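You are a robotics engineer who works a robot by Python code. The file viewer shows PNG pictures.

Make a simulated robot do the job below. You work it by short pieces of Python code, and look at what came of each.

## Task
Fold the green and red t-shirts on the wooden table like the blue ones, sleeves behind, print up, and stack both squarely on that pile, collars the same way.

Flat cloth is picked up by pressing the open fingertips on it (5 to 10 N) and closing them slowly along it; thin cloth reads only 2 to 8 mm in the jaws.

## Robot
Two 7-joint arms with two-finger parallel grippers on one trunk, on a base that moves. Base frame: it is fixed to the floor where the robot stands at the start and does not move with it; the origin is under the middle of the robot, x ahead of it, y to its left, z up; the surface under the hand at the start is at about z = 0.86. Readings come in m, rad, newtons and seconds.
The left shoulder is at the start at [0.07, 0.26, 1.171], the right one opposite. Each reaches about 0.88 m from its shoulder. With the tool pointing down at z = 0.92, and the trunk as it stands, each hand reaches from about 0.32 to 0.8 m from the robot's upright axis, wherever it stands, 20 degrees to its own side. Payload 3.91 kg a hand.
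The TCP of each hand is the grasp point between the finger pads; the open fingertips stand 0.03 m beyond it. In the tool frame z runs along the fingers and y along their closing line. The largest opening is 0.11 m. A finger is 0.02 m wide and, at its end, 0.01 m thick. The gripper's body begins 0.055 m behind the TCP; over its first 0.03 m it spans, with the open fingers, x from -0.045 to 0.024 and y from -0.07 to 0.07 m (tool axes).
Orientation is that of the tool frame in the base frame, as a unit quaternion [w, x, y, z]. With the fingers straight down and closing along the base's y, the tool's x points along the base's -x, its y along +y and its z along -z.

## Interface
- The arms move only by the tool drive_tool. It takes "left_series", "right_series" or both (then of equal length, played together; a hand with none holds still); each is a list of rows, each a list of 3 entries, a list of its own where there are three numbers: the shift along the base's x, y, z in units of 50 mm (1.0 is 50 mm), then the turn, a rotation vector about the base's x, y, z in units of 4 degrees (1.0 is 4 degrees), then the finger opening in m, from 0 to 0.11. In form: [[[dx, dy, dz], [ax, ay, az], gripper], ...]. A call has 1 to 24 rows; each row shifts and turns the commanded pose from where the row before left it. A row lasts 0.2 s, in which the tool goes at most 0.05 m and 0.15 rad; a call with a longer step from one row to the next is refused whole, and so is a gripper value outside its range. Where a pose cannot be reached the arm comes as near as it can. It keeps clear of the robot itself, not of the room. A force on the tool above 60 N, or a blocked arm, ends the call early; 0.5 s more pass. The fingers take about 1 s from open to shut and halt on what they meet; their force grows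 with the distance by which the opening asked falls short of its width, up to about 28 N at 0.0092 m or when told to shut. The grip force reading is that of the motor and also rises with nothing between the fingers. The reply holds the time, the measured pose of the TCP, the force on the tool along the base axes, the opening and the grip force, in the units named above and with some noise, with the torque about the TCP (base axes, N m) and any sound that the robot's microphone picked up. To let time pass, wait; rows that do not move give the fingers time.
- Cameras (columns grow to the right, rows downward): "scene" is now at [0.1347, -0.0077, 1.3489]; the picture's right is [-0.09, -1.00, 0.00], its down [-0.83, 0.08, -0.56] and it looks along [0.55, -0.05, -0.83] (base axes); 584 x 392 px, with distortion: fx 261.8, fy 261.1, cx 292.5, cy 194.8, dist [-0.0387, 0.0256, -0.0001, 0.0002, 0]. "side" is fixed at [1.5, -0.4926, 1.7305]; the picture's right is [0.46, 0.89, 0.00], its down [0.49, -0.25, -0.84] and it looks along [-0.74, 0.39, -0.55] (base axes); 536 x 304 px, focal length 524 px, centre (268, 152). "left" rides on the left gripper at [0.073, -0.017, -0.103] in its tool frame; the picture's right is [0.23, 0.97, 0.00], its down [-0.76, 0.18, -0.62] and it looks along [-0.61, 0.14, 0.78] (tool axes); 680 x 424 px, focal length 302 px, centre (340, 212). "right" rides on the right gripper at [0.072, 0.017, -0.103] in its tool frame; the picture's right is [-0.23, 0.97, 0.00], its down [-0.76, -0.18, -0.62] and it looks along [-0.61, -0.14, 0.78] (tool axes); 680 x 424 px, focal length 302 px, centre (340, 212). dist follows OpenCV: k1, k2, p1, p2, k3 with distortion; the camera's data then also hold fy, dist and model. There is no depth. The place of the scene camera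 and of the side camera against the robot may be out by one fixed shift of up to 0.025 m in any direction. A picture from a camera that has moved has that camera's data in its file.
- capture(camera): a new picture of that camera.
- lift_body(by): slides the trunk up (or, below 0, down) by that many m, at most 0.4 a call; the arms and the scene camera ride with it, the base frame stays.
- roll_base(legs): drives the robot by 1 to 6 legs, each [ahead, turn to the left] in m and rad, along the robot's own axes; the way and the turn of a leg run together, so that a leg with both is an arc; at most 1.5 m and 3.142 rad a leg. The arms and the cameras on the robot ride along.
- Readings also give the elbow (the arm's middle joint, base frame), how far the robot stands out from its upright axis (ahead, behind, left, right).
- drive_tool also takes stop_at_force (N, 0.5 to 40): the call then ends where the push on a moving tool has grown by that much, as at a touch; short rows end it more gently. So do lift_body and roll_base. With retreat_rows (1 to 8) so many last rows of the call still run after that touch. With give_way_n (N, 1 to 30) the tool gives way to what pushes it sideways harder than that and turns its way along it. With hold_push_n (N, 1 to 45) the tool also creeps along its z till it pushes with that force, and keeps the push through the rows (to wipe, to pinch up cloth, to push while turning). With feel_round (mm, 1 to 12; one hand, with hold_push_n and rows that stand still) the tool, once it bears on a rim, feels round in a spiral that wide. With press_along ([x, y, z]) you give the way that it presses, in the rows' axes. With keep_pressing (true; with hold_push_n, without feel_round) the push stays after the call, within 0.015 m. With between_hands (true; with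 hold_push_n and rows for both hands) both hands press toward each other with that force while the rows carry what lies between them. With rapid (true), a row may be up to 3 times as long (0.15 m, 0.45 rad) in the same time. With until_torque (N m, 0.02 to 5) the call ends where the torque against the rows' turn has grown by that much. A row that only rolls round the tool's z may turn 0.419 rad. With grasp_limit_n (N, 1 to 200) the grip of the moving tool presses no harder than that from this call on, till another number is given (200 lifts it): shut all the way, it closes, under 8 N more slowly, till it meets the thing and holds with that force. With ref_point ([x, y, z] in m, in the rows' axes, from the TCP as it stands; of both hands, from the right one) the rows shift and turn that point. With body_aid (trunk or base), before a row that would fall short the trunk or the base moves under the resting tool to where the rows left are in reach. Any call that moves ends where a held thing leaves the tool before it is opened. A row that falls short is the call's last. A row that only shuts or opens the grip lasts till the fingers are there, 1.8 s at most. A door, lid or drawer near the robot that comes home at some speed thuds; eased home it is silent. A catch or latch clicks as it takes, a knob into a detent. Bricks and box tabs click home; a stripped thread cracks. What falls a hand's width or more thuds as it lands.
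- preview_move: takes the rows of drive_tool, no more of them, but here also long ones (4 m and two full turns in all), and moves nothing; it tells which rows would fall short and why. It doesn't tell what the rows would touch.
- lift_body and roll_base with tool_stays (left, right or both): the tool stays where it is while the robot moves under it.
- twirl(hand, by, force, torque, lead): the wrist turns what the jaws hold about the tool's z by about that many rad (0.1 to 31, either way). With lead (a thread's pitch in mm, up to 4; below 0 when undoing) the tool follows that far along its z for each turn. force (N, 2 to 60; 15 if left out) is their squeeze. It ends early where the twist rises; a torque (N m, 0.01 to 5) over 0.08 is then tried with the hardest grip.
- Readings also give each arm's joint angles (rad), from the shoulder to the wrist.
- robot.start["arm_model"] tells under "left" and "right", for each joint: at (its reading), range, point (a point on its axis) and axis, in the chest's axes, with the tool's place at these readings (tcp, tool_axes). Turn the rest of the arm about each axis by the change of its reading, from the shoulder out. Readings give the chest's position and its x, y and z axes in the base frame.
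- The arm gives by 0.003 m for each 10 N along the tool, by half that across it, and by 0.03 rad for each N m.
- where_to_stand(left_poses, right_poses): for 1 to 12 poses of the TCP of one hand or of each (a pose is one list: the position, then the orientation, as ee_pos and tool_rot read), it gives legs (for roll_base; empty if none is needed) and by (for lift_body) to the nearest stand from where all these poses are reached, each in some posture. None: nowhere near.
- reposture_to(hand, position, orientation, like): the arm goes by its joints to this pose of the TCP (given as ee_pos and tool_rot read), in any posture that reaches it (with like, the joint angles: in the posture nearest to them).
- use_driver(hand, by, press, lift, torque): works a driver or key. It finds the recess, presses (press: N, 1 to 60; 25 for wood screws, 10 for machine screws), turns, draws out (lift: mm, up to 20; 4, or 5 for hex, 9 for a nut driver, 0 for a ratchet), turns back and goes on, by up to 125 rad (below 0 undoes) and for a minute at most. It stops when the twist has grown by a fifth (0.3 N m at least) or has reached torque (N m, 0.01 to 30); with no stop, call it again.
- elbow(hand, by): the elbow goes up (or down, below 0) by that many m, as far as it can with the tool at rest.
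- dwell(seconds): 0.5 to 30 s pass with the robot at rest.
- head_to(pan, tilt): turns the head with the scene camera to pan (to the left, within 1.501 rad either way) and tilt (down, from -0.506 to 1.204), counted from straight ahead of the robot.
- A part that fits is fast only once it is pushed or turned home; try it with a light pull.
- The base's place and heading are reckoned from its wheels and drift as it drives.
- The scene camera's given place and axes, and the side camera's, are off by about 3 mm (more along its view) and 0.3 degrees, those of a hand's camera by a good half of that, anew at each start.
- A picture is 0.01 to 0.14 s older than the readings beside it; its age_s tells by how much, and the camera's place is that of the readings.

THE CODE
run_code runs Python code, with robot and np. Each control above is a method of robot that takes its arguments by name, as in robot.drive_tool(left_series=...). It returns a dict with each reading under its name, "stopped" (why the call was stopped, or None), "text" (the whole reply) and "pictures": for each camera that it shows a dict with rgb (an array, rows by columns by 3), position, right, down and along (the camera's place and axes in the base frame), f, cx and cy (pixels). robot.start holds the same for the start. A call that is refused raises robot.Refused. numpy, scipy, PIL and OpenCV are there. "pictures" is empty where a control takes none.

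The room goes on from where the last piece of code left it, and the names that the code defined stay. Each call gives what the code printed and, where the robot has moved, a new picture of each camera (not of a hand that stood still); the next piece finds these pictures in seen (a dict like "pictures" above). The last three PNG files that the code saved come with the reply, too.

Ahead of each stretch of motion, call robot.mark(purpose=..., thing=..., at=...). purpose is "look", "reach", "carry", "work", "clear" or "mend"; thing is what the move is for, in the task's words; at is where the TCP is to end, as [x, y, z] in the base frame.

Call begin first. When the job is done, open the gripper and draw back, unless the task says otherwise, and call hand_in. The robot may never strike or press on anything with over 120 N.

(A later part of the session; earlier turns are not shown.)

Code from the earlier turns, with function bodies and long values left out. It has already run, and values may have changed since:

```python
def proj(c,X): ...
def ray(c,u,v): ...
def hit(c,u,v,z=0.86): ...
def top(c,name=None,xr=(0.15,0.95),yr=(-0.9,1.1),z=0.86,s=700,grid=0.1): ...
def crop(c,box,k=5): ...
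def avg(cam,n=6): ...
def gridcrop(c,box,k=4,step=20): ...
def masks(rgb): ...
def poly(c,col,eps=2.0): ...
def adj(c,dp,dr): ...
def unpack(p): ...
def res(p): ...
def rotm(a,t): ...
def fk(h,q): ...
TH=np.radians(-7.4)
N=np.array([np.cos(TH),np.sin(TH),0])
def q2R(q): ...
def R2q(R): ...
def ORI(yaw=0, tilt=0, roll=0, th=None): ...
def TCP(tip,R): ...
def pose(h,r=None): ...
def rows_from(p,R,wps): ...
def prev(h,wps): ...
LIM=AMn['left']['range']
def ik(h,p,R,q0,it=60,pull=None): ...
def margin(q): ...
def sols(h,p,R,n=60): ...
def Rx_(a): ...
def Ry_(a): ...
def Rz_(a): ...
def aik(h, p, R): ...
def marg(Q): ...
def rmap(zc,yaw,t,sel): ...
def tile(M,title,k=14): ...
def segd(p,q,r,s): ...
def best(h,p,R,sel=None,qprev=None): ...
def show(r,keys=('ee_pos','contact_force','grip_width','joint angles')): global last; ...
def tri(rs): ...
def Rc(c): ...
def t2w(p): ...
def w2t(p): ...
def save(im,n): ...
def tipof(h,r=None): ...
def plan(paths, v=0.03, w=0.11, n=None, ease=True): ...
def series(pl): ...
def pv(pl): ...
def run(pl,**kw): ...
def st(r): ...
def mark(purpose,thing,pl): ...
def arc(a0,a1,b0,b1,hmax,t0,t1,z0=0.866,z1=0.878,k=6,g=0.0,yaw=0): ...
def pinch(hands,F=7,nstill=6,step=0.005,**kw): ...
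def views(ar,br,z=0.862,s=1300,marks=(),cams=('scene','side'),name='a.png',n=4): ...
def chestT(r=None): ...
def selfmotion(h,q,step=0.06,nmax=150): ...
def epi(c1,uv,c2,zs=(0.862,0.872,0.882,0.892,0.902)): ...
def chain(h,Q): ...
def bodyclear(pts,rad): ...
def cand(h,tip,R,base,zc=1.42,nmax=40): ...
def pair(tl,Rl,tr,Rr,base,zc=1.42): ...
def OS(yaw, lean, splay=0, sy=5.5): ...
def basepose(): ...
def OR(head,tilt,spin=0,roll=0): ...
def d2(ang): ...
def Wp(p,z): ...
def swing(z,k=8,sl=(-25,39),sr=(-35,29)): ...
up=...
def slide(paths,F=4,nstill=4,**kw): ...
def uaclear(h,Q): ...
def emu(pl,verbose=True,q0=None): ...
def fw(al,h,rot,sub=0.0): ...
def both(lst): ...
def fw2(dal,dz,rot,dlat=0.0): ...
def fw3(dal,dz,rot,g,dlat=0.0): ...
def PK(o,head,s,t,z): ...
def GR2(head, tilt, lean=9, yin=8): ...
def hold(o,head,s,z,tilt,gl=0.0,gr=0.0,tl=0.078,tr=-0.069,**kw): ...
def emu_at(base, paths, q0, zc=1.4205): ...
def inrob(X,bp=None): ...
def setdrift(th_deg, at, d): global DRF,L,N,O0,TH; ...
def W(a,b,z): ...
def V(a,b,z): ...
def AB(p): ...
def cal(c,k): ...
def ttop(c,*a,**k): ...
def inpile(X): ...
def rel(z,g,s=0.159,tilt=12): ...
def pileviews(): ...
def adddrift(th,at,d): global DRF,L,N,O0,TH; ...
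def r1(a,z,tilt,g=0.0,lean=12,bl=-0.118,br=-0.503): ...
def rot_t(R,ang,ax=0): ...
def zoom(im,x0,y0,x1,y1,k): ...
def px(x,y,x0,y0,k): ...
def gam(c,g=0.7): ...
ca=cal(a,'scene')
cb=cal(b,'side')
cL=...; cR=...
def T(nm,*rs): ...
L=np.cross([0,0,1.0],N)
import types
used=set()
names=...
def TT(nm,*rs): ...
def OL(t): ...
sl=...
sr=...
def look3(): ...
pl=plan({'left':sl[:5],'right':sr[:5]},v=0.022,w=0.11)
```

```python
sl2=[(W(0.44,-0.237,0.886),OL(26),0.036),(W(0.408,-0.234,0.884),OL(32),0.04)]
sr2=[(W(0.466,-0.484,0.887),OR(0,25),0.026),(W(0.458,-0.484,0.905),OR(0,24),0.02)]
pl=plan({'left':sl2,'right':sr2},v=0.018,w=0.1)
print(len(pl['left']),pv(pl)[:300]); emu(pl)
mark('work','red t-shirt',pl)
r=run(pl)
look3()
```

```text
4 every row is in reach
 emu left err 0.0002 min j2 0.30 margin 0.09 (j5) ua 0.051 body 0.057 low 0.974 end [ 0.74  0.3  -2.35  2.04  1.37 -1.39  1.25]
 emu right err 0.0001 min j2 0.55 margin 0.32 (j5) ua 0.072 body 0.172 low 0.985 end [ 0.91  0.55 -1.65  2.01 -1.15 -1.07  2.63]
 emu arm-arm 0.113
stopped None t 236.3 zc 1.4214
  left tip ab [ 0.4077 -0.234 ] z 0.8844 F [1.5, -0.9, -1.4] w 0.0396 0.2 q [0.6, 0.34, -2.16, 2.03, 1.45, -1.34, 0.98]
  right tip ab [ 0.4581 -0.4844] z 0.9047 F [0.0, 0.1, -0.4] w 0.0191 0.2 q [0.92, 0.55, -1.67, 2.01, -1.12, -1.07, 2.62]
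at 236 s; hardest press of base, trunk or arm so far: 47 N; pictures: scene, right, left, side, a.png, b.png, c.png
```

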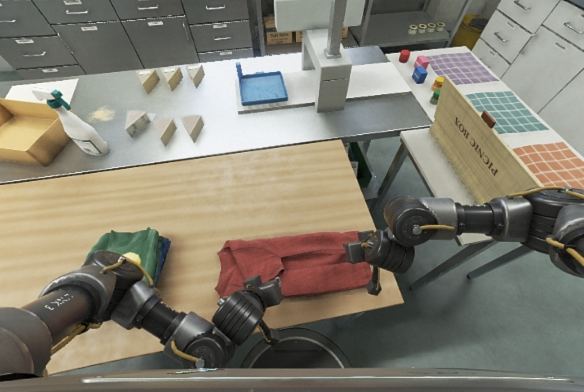

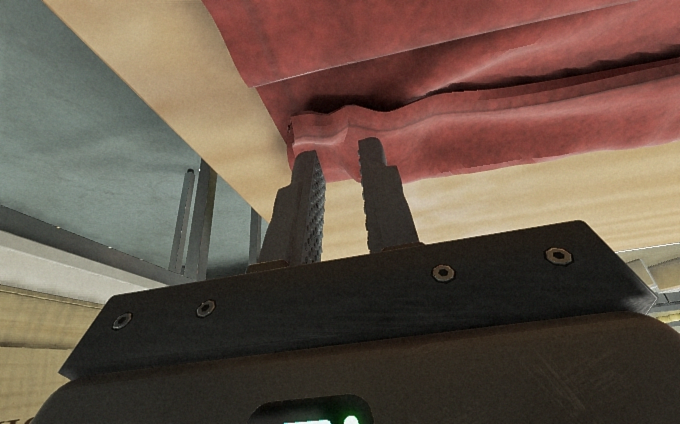

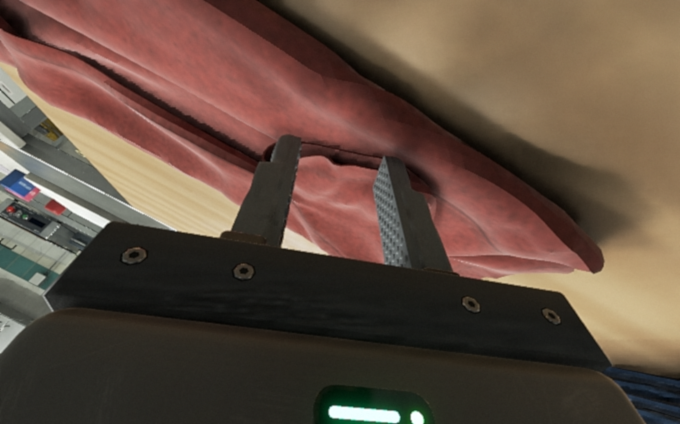

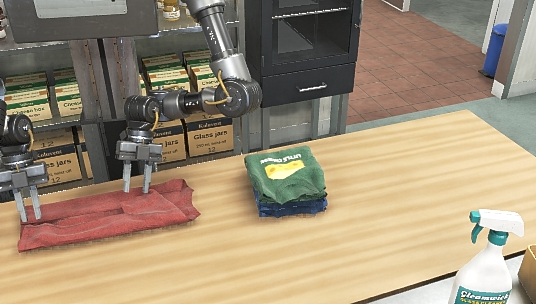

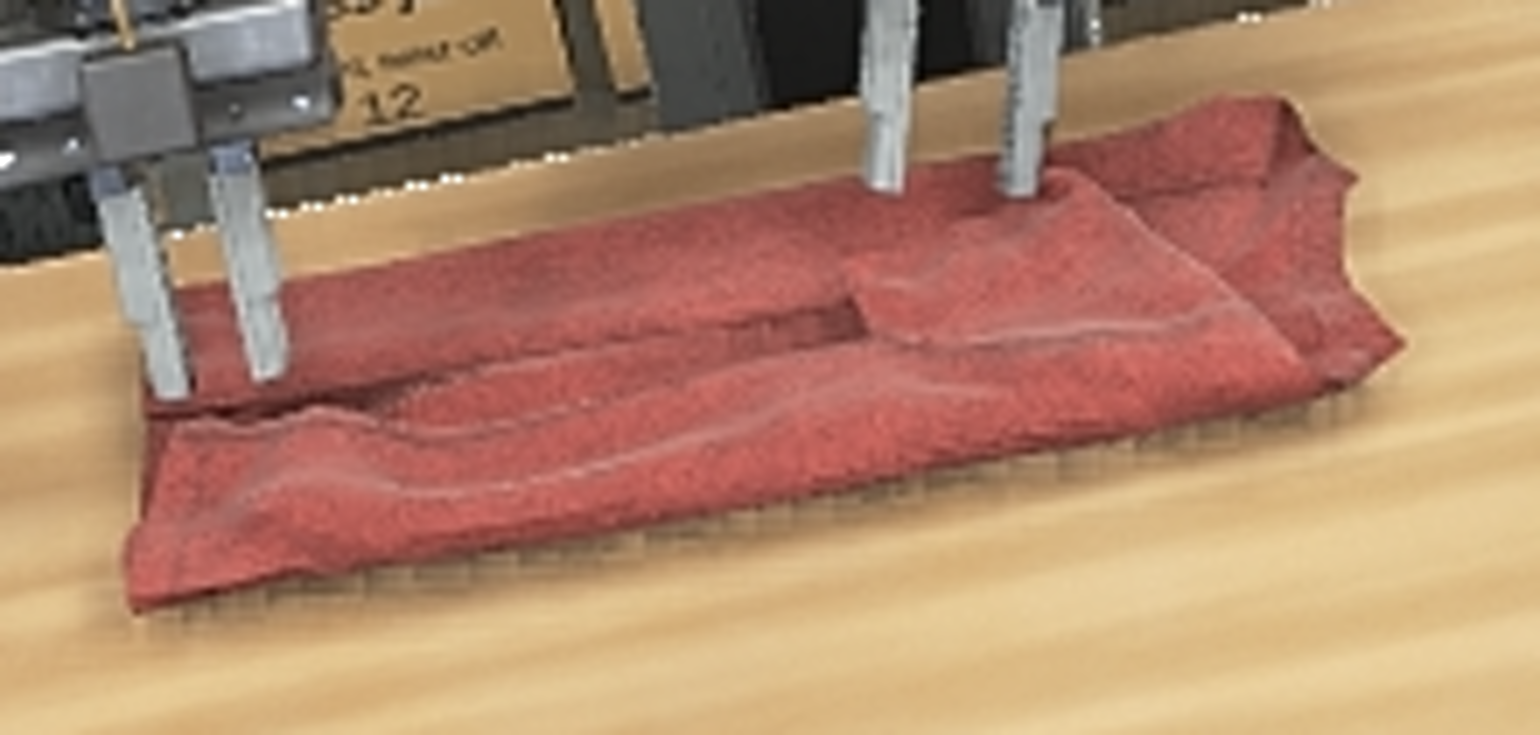

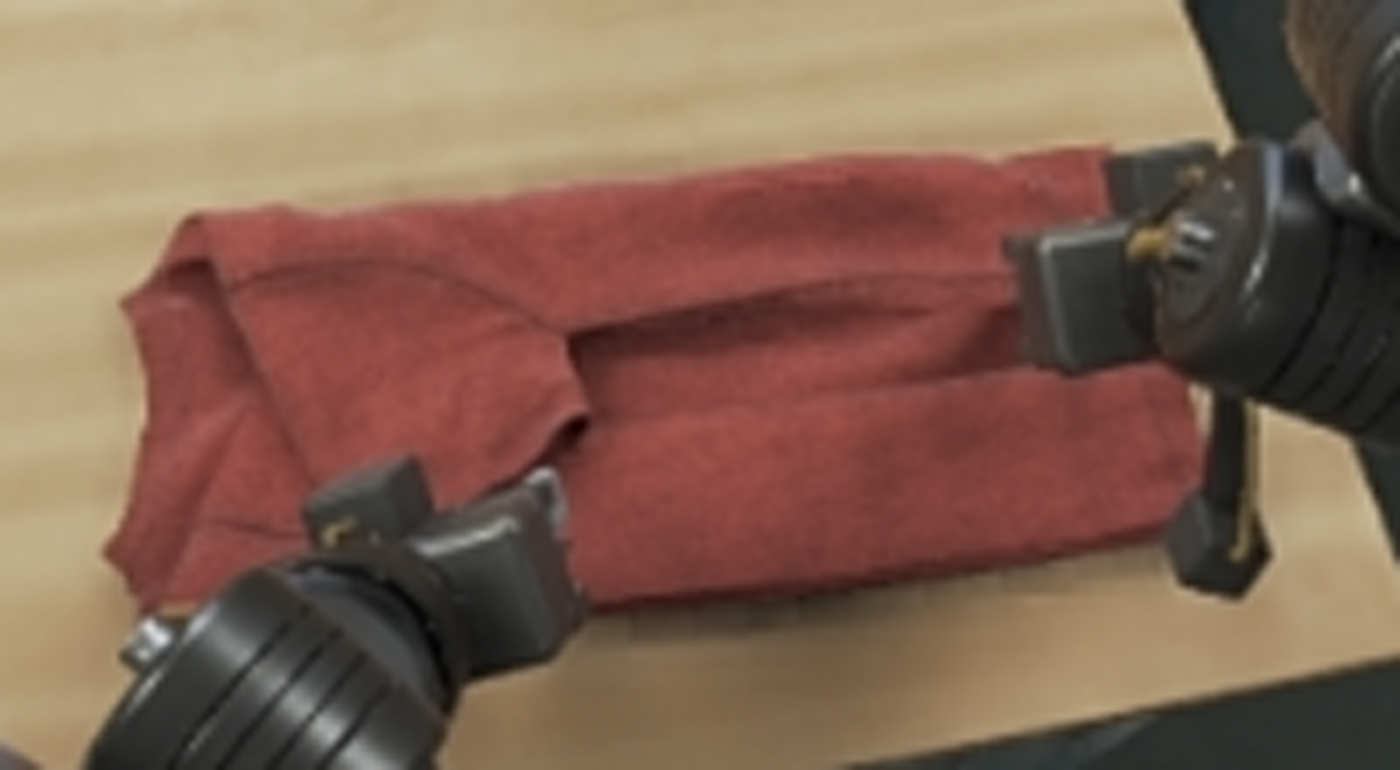

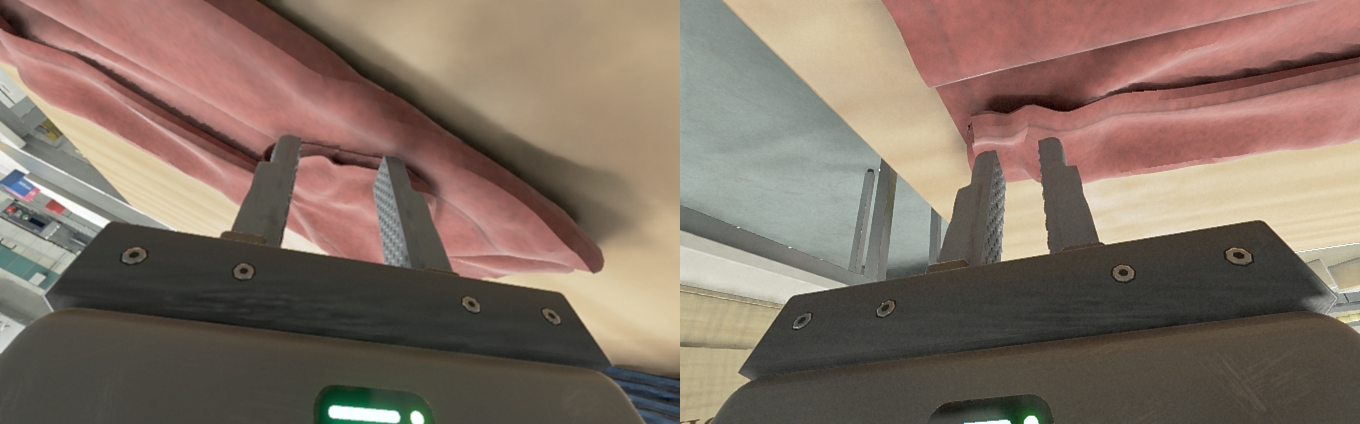

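```python
views((0.28,0.75),(-0.62,0.08),s=1300)
import linecache,re
keys=sorted([k for k in linecache.cache if re.fullmatch(r'code\d+',str(k))],key=lambda k:int(k[4:]))
print(keys)
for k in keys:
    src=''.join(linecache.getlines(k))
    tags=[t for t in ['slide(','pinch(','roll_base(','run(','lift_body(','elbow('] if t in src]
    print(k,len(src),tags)
print(basepose())
```

```text
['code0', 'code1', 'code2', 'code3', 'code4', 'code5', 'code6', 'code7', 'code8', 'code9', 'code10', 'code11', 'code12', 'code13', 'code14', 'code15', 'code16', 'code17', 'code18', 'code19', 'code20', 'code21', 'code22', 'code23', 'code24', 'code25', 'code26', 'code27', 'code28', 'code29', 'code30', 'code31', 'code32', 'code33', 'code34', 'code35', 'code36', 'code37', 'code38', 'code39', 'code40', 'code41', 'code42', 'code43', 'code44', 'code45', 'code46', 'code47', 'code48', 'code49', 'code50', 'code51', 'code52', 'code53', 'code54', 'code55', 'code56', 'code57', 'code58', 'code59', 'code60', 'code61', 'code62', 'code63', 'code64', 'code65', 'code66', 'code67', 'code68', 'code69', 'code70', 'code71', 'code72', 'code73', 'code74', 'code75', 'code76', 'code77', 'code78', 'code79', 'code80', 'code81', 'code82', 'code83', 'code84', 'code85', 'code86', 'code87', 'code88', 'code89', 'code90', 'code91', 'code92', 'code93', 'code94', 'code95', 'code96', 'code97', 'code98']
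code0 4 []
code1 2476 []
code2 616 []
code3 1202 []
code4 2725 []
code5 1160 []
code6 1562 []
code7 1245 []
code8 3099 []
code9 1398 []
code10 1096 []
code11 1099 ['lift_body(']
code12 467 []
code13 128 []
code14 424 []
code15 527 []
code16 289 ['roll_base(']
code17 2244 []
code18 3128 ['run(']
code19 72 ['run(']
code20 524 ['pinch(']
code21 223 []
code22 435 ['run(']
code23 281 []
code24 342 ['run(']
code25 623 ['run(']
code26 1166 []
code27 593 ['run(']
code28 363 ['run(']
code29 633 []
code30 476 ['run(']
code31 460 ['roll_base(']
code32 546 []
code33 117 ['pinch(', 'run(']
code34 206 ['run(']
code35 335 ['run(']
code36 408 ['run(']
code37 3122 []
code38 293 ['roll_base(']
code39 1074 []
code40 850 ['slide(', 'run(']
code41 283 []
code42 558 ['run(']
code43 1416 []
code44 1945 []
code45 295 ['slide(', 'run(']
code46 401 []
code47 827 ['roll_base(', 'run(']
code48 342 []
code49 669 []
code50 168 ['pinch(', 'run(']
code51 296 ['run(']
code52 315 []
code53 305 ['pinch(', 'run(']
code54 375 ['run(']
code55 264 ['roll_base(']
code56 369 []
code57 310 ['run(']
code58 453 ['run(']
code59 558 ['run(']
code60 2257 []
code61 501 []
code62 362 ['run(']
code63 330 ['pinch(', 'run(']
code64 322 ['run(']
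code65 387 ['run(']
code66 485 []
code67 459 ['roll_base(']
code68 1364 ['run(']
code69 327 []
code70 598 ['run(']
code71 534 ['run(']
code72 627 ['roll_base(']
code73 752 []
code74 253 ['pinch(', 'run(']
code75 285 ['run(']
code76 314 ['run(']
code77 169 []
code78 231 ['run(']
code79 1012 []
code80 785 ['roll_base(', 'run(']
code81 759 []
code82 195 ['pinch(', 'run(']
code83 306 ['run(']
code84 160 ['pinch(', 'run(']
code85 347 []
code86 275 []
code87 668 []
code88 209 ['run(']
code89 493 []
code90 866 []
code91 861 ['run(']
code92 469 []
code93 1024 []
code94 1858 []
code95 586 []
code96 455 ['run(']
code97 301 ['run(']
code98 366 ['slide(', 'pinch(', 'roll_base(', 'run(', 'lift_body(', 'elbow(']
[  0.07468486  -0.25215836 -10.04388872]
at 236 s; hardest press of base, trunk or arm so far: 47 N; pictures: a.png
```

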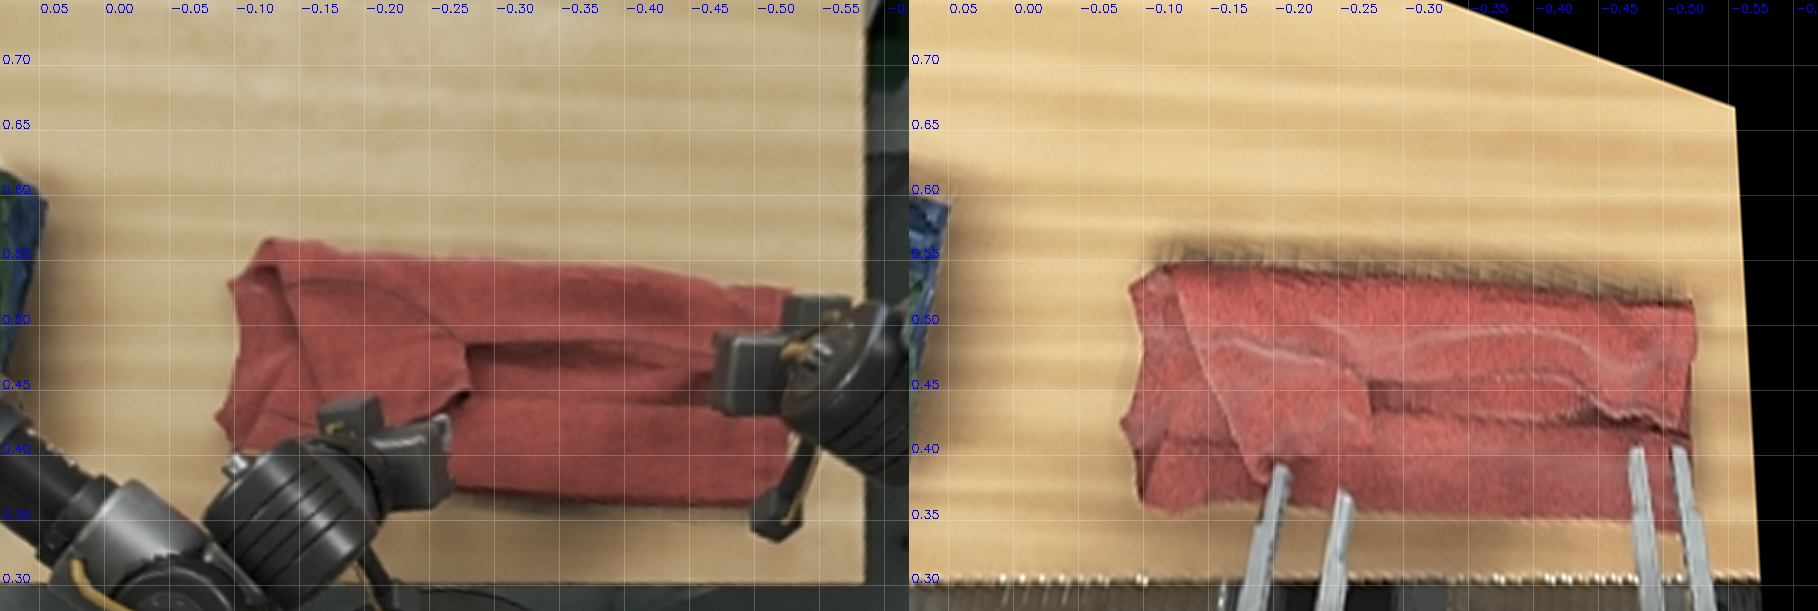

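```python
sc=cal(avg('scene',5),'scene');sd=cal(avg('side',5),'side');cr=avg('right',5);cl_=avg('left',5)
save(np.vstack([gridcrop(gam(cr),(200,0,520,190),4),gridcrop(gam(sd),(5,205,133,260),10,10)]),'a.png')
save(np.hstack([ttop(gam(cr),(0.34,0.56),(-0.56,-0.34),z=z,s=3000,grid=0.02) for z in (0.866,0.878)]),'b.png')
```

```text
at 236 s; hardest press of base, trunk or arm so far: 47 N; pictures: a.png, b.png
```

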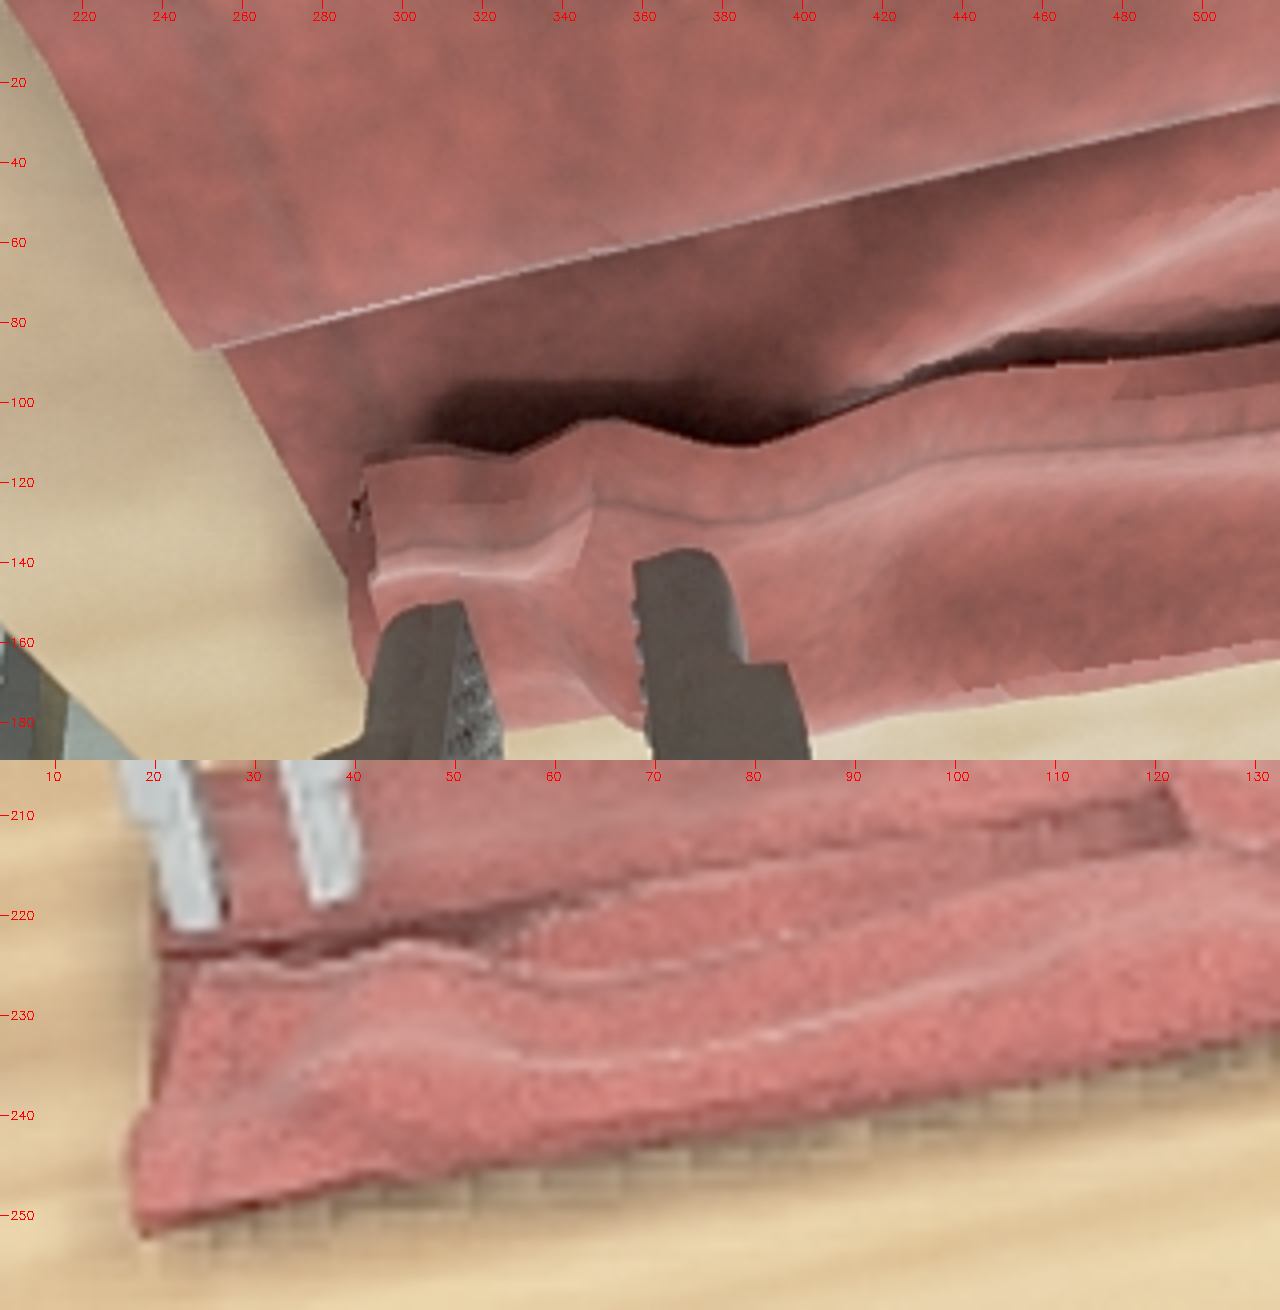

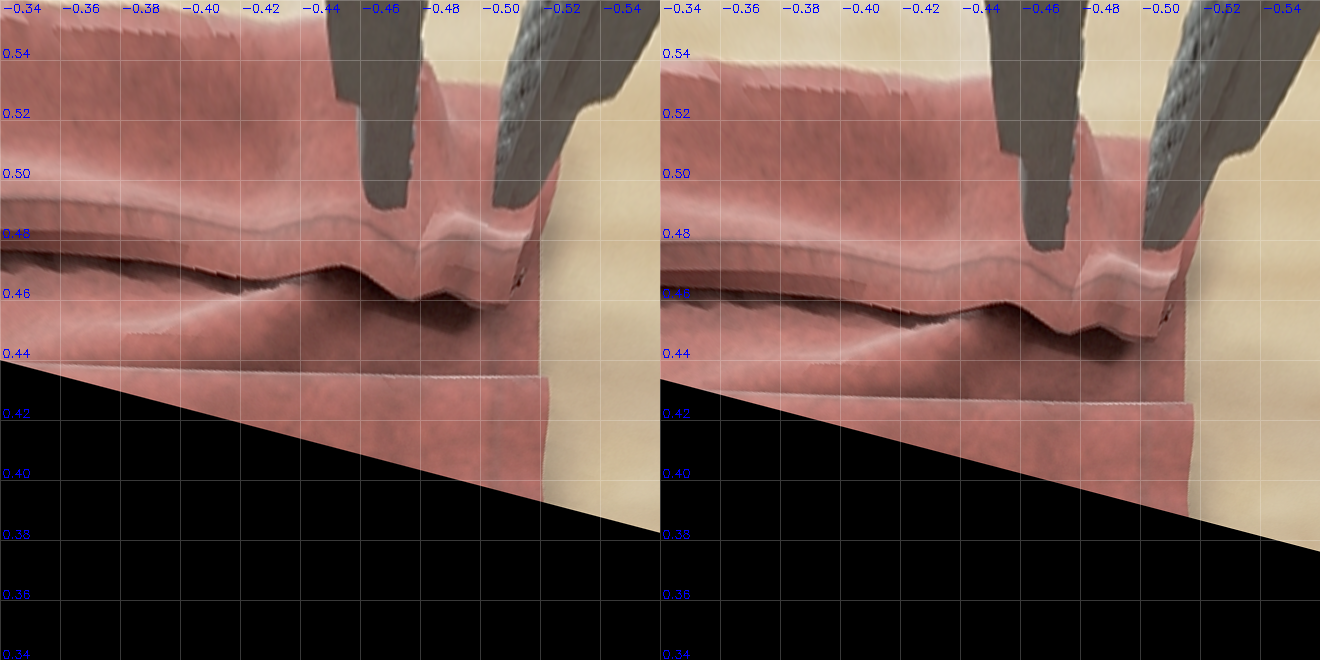

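```python
bp=basepose()
c0=np.array([0.483,-0.122]);h0=np.array([0.449,-0.478]);Lr=np.linalg.norm(h0-c0);a0=np.degrees(np.arctan2(*(h0-c0)[::-1]));mA=(c0+h0)/2
a1=-10.0;mB=bp[:2]+d2(bp[2])*(0.325+Lr/2);print(Lr,a0,mA,mB)
def swing2(yl,yr,k=18,hl=(-30,-55),tl=(24,30),hr=(5,30),tr=(24,34)):
    l=[];r_=[]
    for i in range(k+1):
        f=i/k;an=a0+(a1-a0)*f;m=mA+(mB-mA)*f;h_=Lr/2+0.0005*f;da=an-a0
        t1=tl[0]+(tl[1]-tl[0])*f;t2=tr[0]+(tr[1]-tr[0])*f;h1=hl[0]+(hl[1]-hl[0])*f;h2=hr[0]+(hr[1]-hr[0])*f
        l.append((Wp(m-d2(an)*h_,0.8605+0.0115*np.sin(np.radians(t1))),OR(h1,t1,yl+da-h1),0.0));r_.append((Wp(m+d2(an)*h_,0.8612+0.0115*np.sin(np.radians(t2))),OR(h2,t2,yr+da-h2),0.0))
    return l,r_
def fullsw(l,r_):
    p0=plan({'left':[(W(0.415,-0.225,0.905),OR(-30,31,25),0.03),up(l[0],0.045),up(l[0],0.008)],'right':[(W(0.456,-0.483,0.907),OR(1,24,-8),0.012),up(r_[0],0.03),up(r_[0],0.008)]},v=0.03,w=0.13)
    return p0,{'left':p0['left']+[(TCP(a,b),b,c) for a,b,c in l],'right':p0['right']+[(TCP(a,b),b,c) for a,b,c in r_]}
for yl,yr in [(-95,-65),(-75,-50),(-55,-35)]:
    l,r_=swing2(yl,yr);p0,full=fullsw(l,r_);print(yl,yr,len(p0['left']),pv(full)[:300]);q=emu(full)
    print('  j7',q['left'][:,6].min().round(2),q['left'][:,6].max().round(2),q['right'][:,6].min().round(2),q['right'][:,6].max().round(2))
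print(LIM)
```

```text
0.3576199099602817 -95.45552179192035 [ 0.466 -0.3  ] [ 0.57077365 -0.34002407]
-95 -65 18 every row is in reach
 emu left err 0.0031 min j2 -0.03 margin 0.00 (j5) ua 0.021 body 0.004 low 0.960 end [-0.32 -0.03 -0.6   1.94  0.17 -1.17  0.35]
 emu right err 0.0037 min j2 0.04 margin 0.00 (j5) ua 0.028 body 0.166 low 0.955 end [ 0.94  0.04 -1.36  0.7  -0.54 -0.31  1.27]
 emu arm-arm 0.137
  j7 0.01 1.22 1.27 3.0
-75 -50 15 every row is in reach
 emu left err 0.0377 min j2 -0.40 margin 0.00 (j2) ua -0.044 body -0.056 low 0.960 end [-0.48 -0.4  -0.29  1.94  0.28 -1.13  0.07]
 emu right err 0.0019 min j2 0.04 margin 0.00 (j7) ua 0.028 body 0.165 low 0.954 end [ 1.    0.04 -1.56  0.71 -0.5  -0.23  1.19]
 emu arm-arm 0.137
  j7 -1.01 1.22 1.19 3.0
-55 -35 11 every row is in reach
 emu left err 0.0195 min j2 -0.40 margin 0.00 (j2) ua -0.044 body -0.056 low 0.960 end [-0.48 -0.4  -0.29  1.94  0.28 -1.13  0.42]
 emu right err 0.0003 min j2 0.01 margin 0.00 (j7) ua 0.026 body 0.164 low 0.954 end [ 1.11  0.01 -1.95  0.74 -0.39 -0.1   1.27]
 emu arm-arm 0.137
  j7 -0.64 1.24 1.27 3.0
[[-1.15192  2.96706]
 [-0.40143  2.56563]
 [-2.56563  2.56563]
 [ 0.03491  2.51327]
 [-1.46608  1.46608]
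 [-2.00713  2.00713]
 [-3.00197  3.00197]]
at 236 s; hardest press of base, trunk or arm so far: 47 N; pictures: scene, side
```

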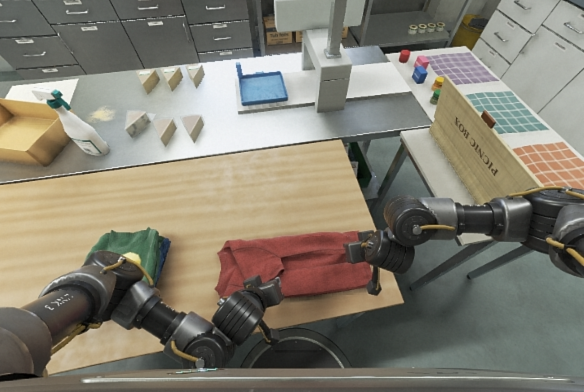

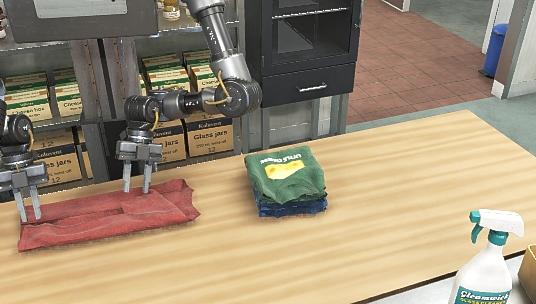

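```python
def swing2(yl,yr,k=18,hl=(-30,-55),tl=(24,30),hr=(5,30),tr=(24,34)):
    l=[];r_=[]
    for i in range(k+1):
        f=i/k;an=a0+(a1-a0)*f;m=mA+(mB-mA)*f;h_=Lr/2+0.0005*f
        ip=lambda x:x[0]+(x[1]-x[0])*f
        t1,t2,h1,h2=ip(tl),ip(tr),ip(hl),ip(hr)
        l.append((Wp(m-d2(an)*h_,0.8605+0.0115*np.sin(np.radians(t1))),OR(h1,t1,ip(yl)-h1),0.0));r_.append((Wp(m+d2(an)*h_,0.8612+0.0115*np.sin(np.radians(t2))),OR(h2,t2,ip(yr)-h2),0.0))
    return l,r_
def fullsw(l,r_):
    p0=plan({'left':[(W(0.415,-0.225,0.905),OR(-33,31,25),0.03),up(l[0],0.04),up(l[0],0.008)],'right':[(W(0.456,-0.483,0.907),OR(1,24,-6),0.012),up(r_[0],0.03),up(r_[0],0.008)]},v=0.03,w=0.13)
    return p0,{'left':p0['left']+[(TCP(a,b),b,c) for a,b,c in l],'right':p0['right']+[(TCP(a,b),b,c) for a,b,c in r_]}
for yl,hl,tl in [((-95,-20),(-45,-70),(24,30)),((-95,-20),(-60,-80),(26,34)),((-80,-10),(-60,-80),(26,34)),((-100,-25),(-30,-70),(24,30)),((-80,-10),(-30,-80),(24,34))]:
    l,r_=swing2(yl,(-20,50),hl=hl,tl=tl,hr=(0,25),tr=(22,36));p0,full=fullsw(l,r_);print(yl,hl,tl,len(p0['left']),pv(full)[:300]);q=emu(full)
    n0=len(p0['left']);print('  start',q['left'][n0].round(2),q['right'][n0].round(2))
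```

```text
(-95, -20) (-45, -70) (24, 30) 17 every row is in reach
 emu left err 0.0044 min j2 0.32 margin 0.00 (j5) ua 0.053 body 0.047 low 0.960 end [ 0.12  0.34 -0.94  1.91 -0.68 -1.06  1.55]
 emu right err 0.0001 min j2 0.02 margin 0.03 (j7) ua 0.027 body 0.162 low 0.951 end [ 1.12  0.02 -2.    0.81 -0.33 -0.19  1.32]
 emu arm-arm 0.137
  start [ 0.37  0.79 -1.13  2.   -0.67 -0.91  0.45] [ 0.82  0.55 -1.65  1.91 -0.94 -1.07  2.73]
(-95, -20) (-60, -80) (26, 34) 17 every row is in reach
 emu left err 0.0044 min j2 0.32 margin 0.00 (j5) ua 0.053 body 0.047 low 0.954 end [ 0.38  0.47 -1.27  1.9  -0.59 -0.82  1.83]
 emu right err 0.0001 min j2 0.02 margin 0.03 (j7) ua 0.027 body 0.162 low 0.951 end [ 1.12  0.02 -2.    0.81 -0.33 -0.19  1.32]
 emu arm-arm 0.137
  start [ 0.58  0.86 -1.43  1.97 -0.53 -0.7   0.54] [ 0.82  0.55 -1.65  1.91 -0.94 -1.07  2.73]
(-80, -10) (-60, -80) (26, 34) 15 every row is in reach
 emu left err 0.0047 min j2 0.31 margin 0.00 (j5) ua 0.053 body 0.048 low 0.954 end [ 0.29  0.44 -1.13  1.89 -0.66 -0.85  1.94]
 emu right err 0.0001 min j2 0.02 margin 0.03 (j7) ua 0.027 body 0.162 low 0.951 end [ 1.12  0.02 -2.    0.81 -0.33 -0.19  1.32]
 emu arm-arm 0.137
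  start [ 0.46  0.85 -1.25  1.97 -0.61 -0.71  0.75] [ 0.82  0.55 -1.65  1.91 -0.94 -1.07  2.73]
(-100, -25) (-30, -70) (24, 30) 18 every row is in reach
 emu left err 0.0043 min j2 0.06 margin 0.00 (j5) ua 0.030 body 0.047 low 0.960 end [-0.19  0.06 -0.46  1.91 -0.73 -1.18  0.93]
 emu right err 0.0001 min j2 0.02 margin 0.03 (j7) ua 0.027 body 0.162 low 0.951 end [ 1.12  0.02 -2.    0.81 -0.33 -0.19  1.32]
 emu arm-arm 0.137
  start [ 0.05  0.6  -0.68  2.01 -0.75 -1.13  0.04] [ 0.82  0.55 -1.65  1.91 -0.94 -1.07  2.73]
(-80, -10) (-30, -80) (24, 34) 15 every row is in reach
 emu left err 0.0045 min j2 -0.02 margin 0.00 (j5) ua 0.022 body 0.048 low 0.954 end [-0.18 -0.02 -0.24  1.86 -1.12 -1.09  1.36]
 emu right err 0.0001 min j2 0.02 margin 0.03 (j7) ua 0.027 body 0.162 low 0.951 end [ 1.12  0.02 -2.    0.81 -0.33 -0.19  1.32]
 emu arm-arm 0.137
  start [-0.1   0.46 -0.42  2.01 -0.8  -1.18  0.17] [ 0.82  0.55 -1.65  1.91 -0.94 -1.07  2.73]
at 236 s; hardest press of base, trunk or arm so far: 47 N; pictures: scene, side
```

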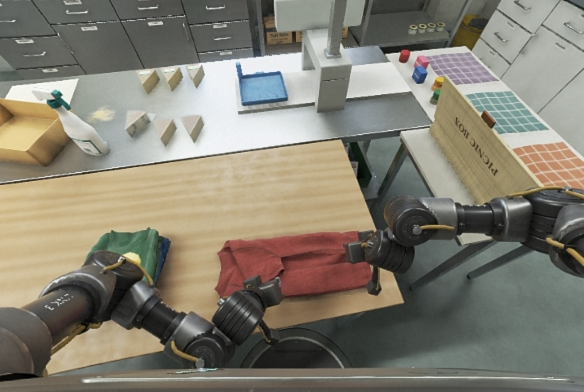

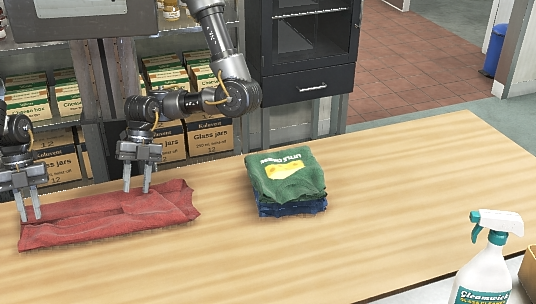

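```python
l,r_=swing2((-82,-8),(-15,57),hl=(-58,-80),tl=(26,34),hr=(0,25),tr=(22,36))
p0=plan({'left':[(W(0.418,-0.222,0.908),OR(-35,30,25),0.03),up(l[0],0.04),up(l[0],0.008)],'right':[(W(0.456,-0.483,0.905),OR(0,24,-4),0.012),up(r_[0],0.028),up(r_[0],0.008)]},v=0.03,w=0.13)
t=pv(p0);print(len(p0['left']),t);emu(p0);assert t.startswith('every')
mark('reach','red t-shirt, both ends',p0)
r=run(p0)
fs={'left':[(TCP(a_,b_),b_,c_) for a_,b_,c_ in l],'right':[(TCP(a_,b_),b_,c_) for a_,b_,c_ in r_]}
print(pv(fs));emu(fs)
look3()
```

```text
15 every row is in reach
 emu left err 0.0002 min j2 0.36 margin 0.06 (j5) ua 0.057 body 0.047 low 0.972 end [ 0.14  0.71 -0.7   1.98 -0.91 -0.81  0.59]
 emu right err 0.0001 min j2 0.53 margin 0.13 (j7) ua 0.070 body 0.162 low 0.976 end [ 0.84  0.55 -1.65  1.93 -1.   -1.07  2.71]
 emu arm-arm 0.137
stopped None t 239.9 zc 1.4214
  left tip ab [ 0.4834 -0.1221] z 0.8730 F [1.4, -0.9, -0.4] w 0.0 22.2 q [0.2, 0.75, -0.81, 1.98, -0.86, -0.8, 0.62]
  right tip ab [ 0.4496 -0.4777] z 0.8734 F [0.0, 0.0, -0.2] w 0.0 21.6 q [0.83, 0.55, -1.64, 1.93, -1.01, -1.08, 2.71]
every row is in reach
 emu left err 0.0002 min j2 0.29 margin 0.47 (j4) ua 0.051 body 0.077 low 0.954 end [ 0.04  0.29 -0.72  1.88 -0.87 -0.93  1.75]
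 emu right err 0.0000 min j2 0.02 margin 0.35 (j7) ua 0.027 body 0.162 low 0.952 end [ 1.13  0.02 -2.02  0.81 -0.33 -0.19  1.22]
 emu arm-arm 0.197
at 240 s; hardest press of base, trunk or arm so far: 47 N; pictures: scene, right, left, side, a.png, b.png, c.png
```

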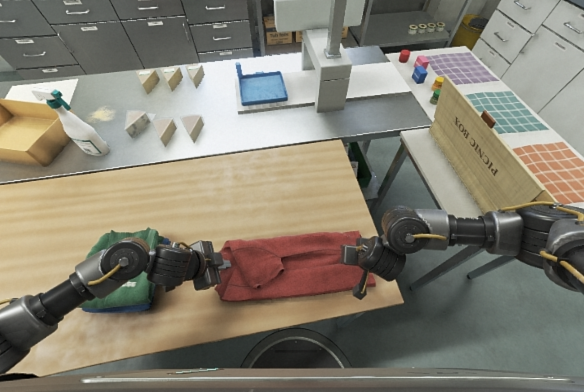

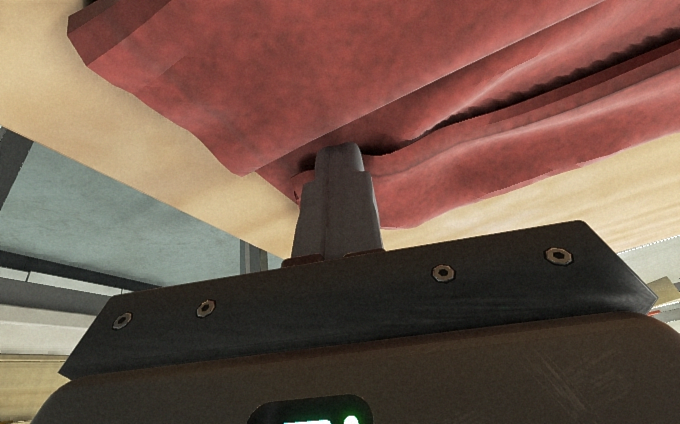

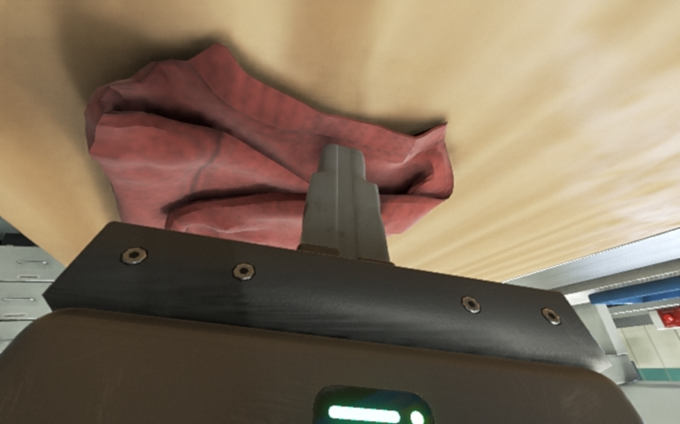

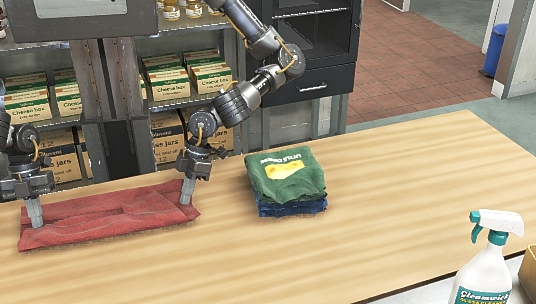

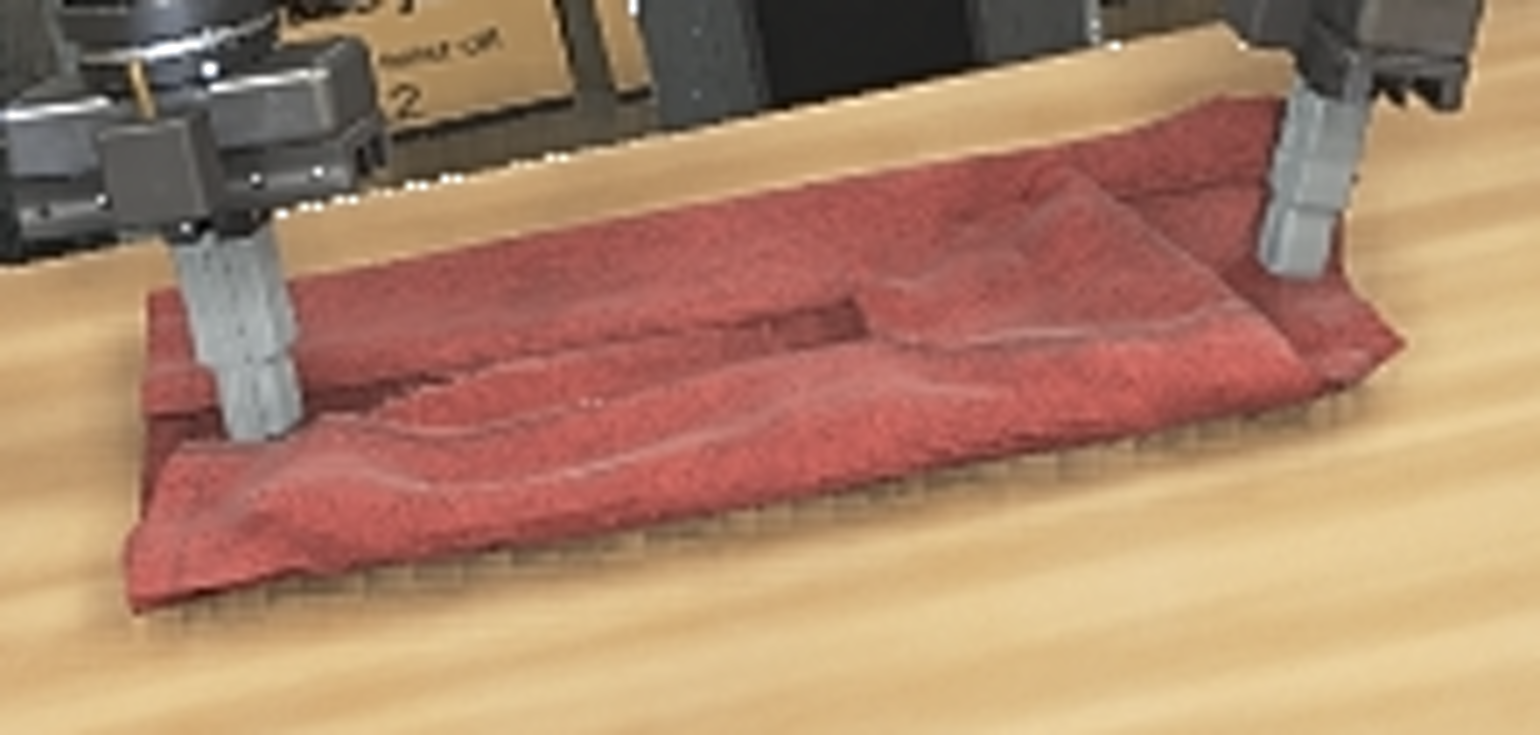

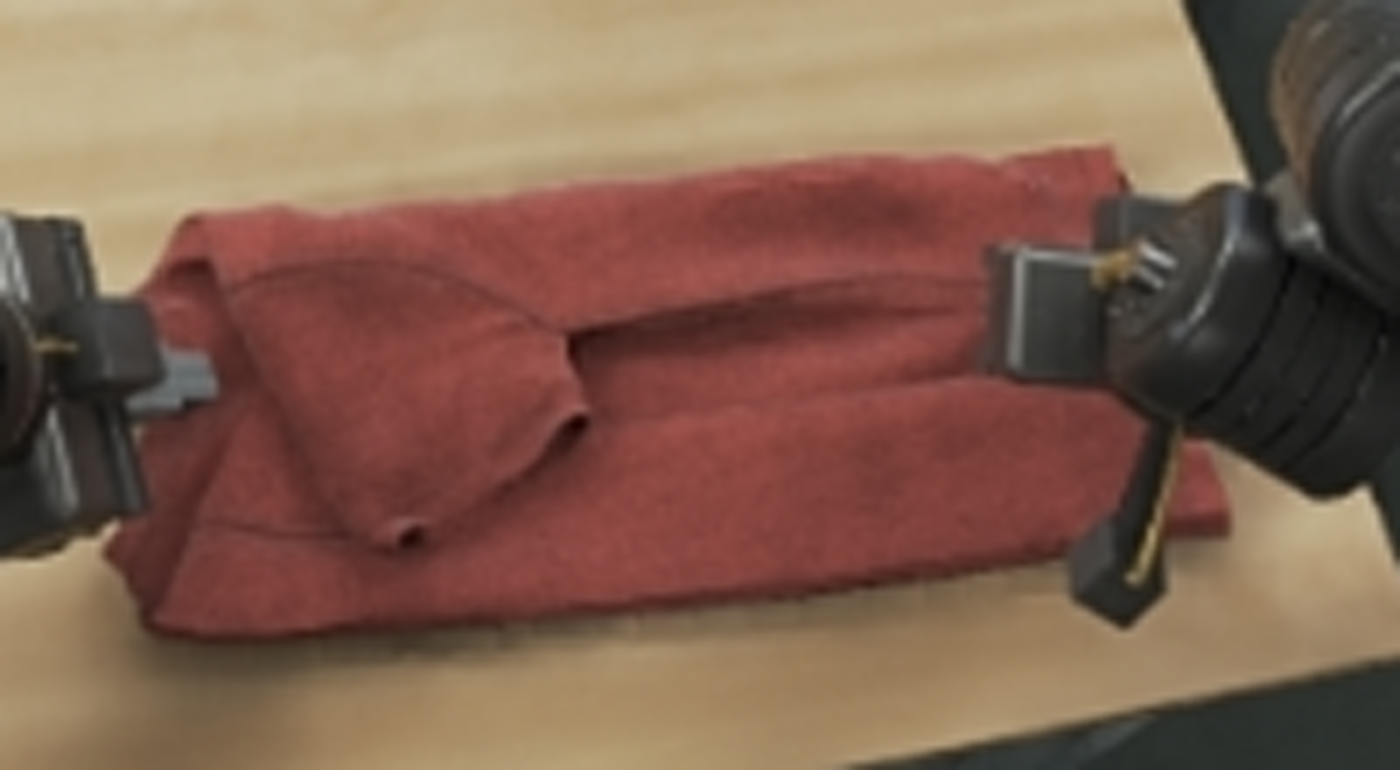

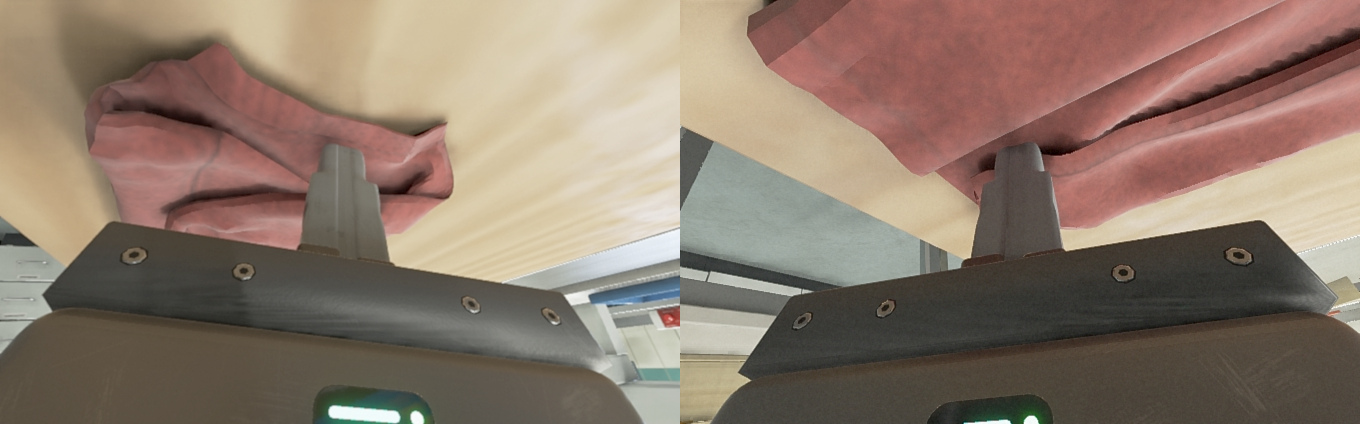

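```python
robot.mark(purpose='work',thing='red t-shirt, swing round on the table',at=TCP(*l[-1][:2]).tolist())
r=slide({'left':l,'right':r_},F=4,nstill=4)
views((0.28,0.85),(-0.62,-0.05),s=1150)
crop(avg('side'),(0,150,220,304),6).save('b.png')
```

```text
stopped None t 244.8 zc 1.4213
  left tip ab [ 0.3942 -0.3086] z 0.8676 F [1.6, -0.1, 3.2] w 0.0 21.9 q [0.04, 0.29, -0.71, 1.88, -0.9, -0.94, 1.75]
  right tip ab [ 0.7484 -0.3715] z 0.8693 F [-0.9, -0.6, 3.1] w 0.0 21.8 q [1.1, 0.04, -1.92, 0.81, -0.36, -0.22, 1.11]
at 245 s; hardest press of base, trunk or arm so far: 47 N; pictures: scene, right, left, side, a.png, b.png
```

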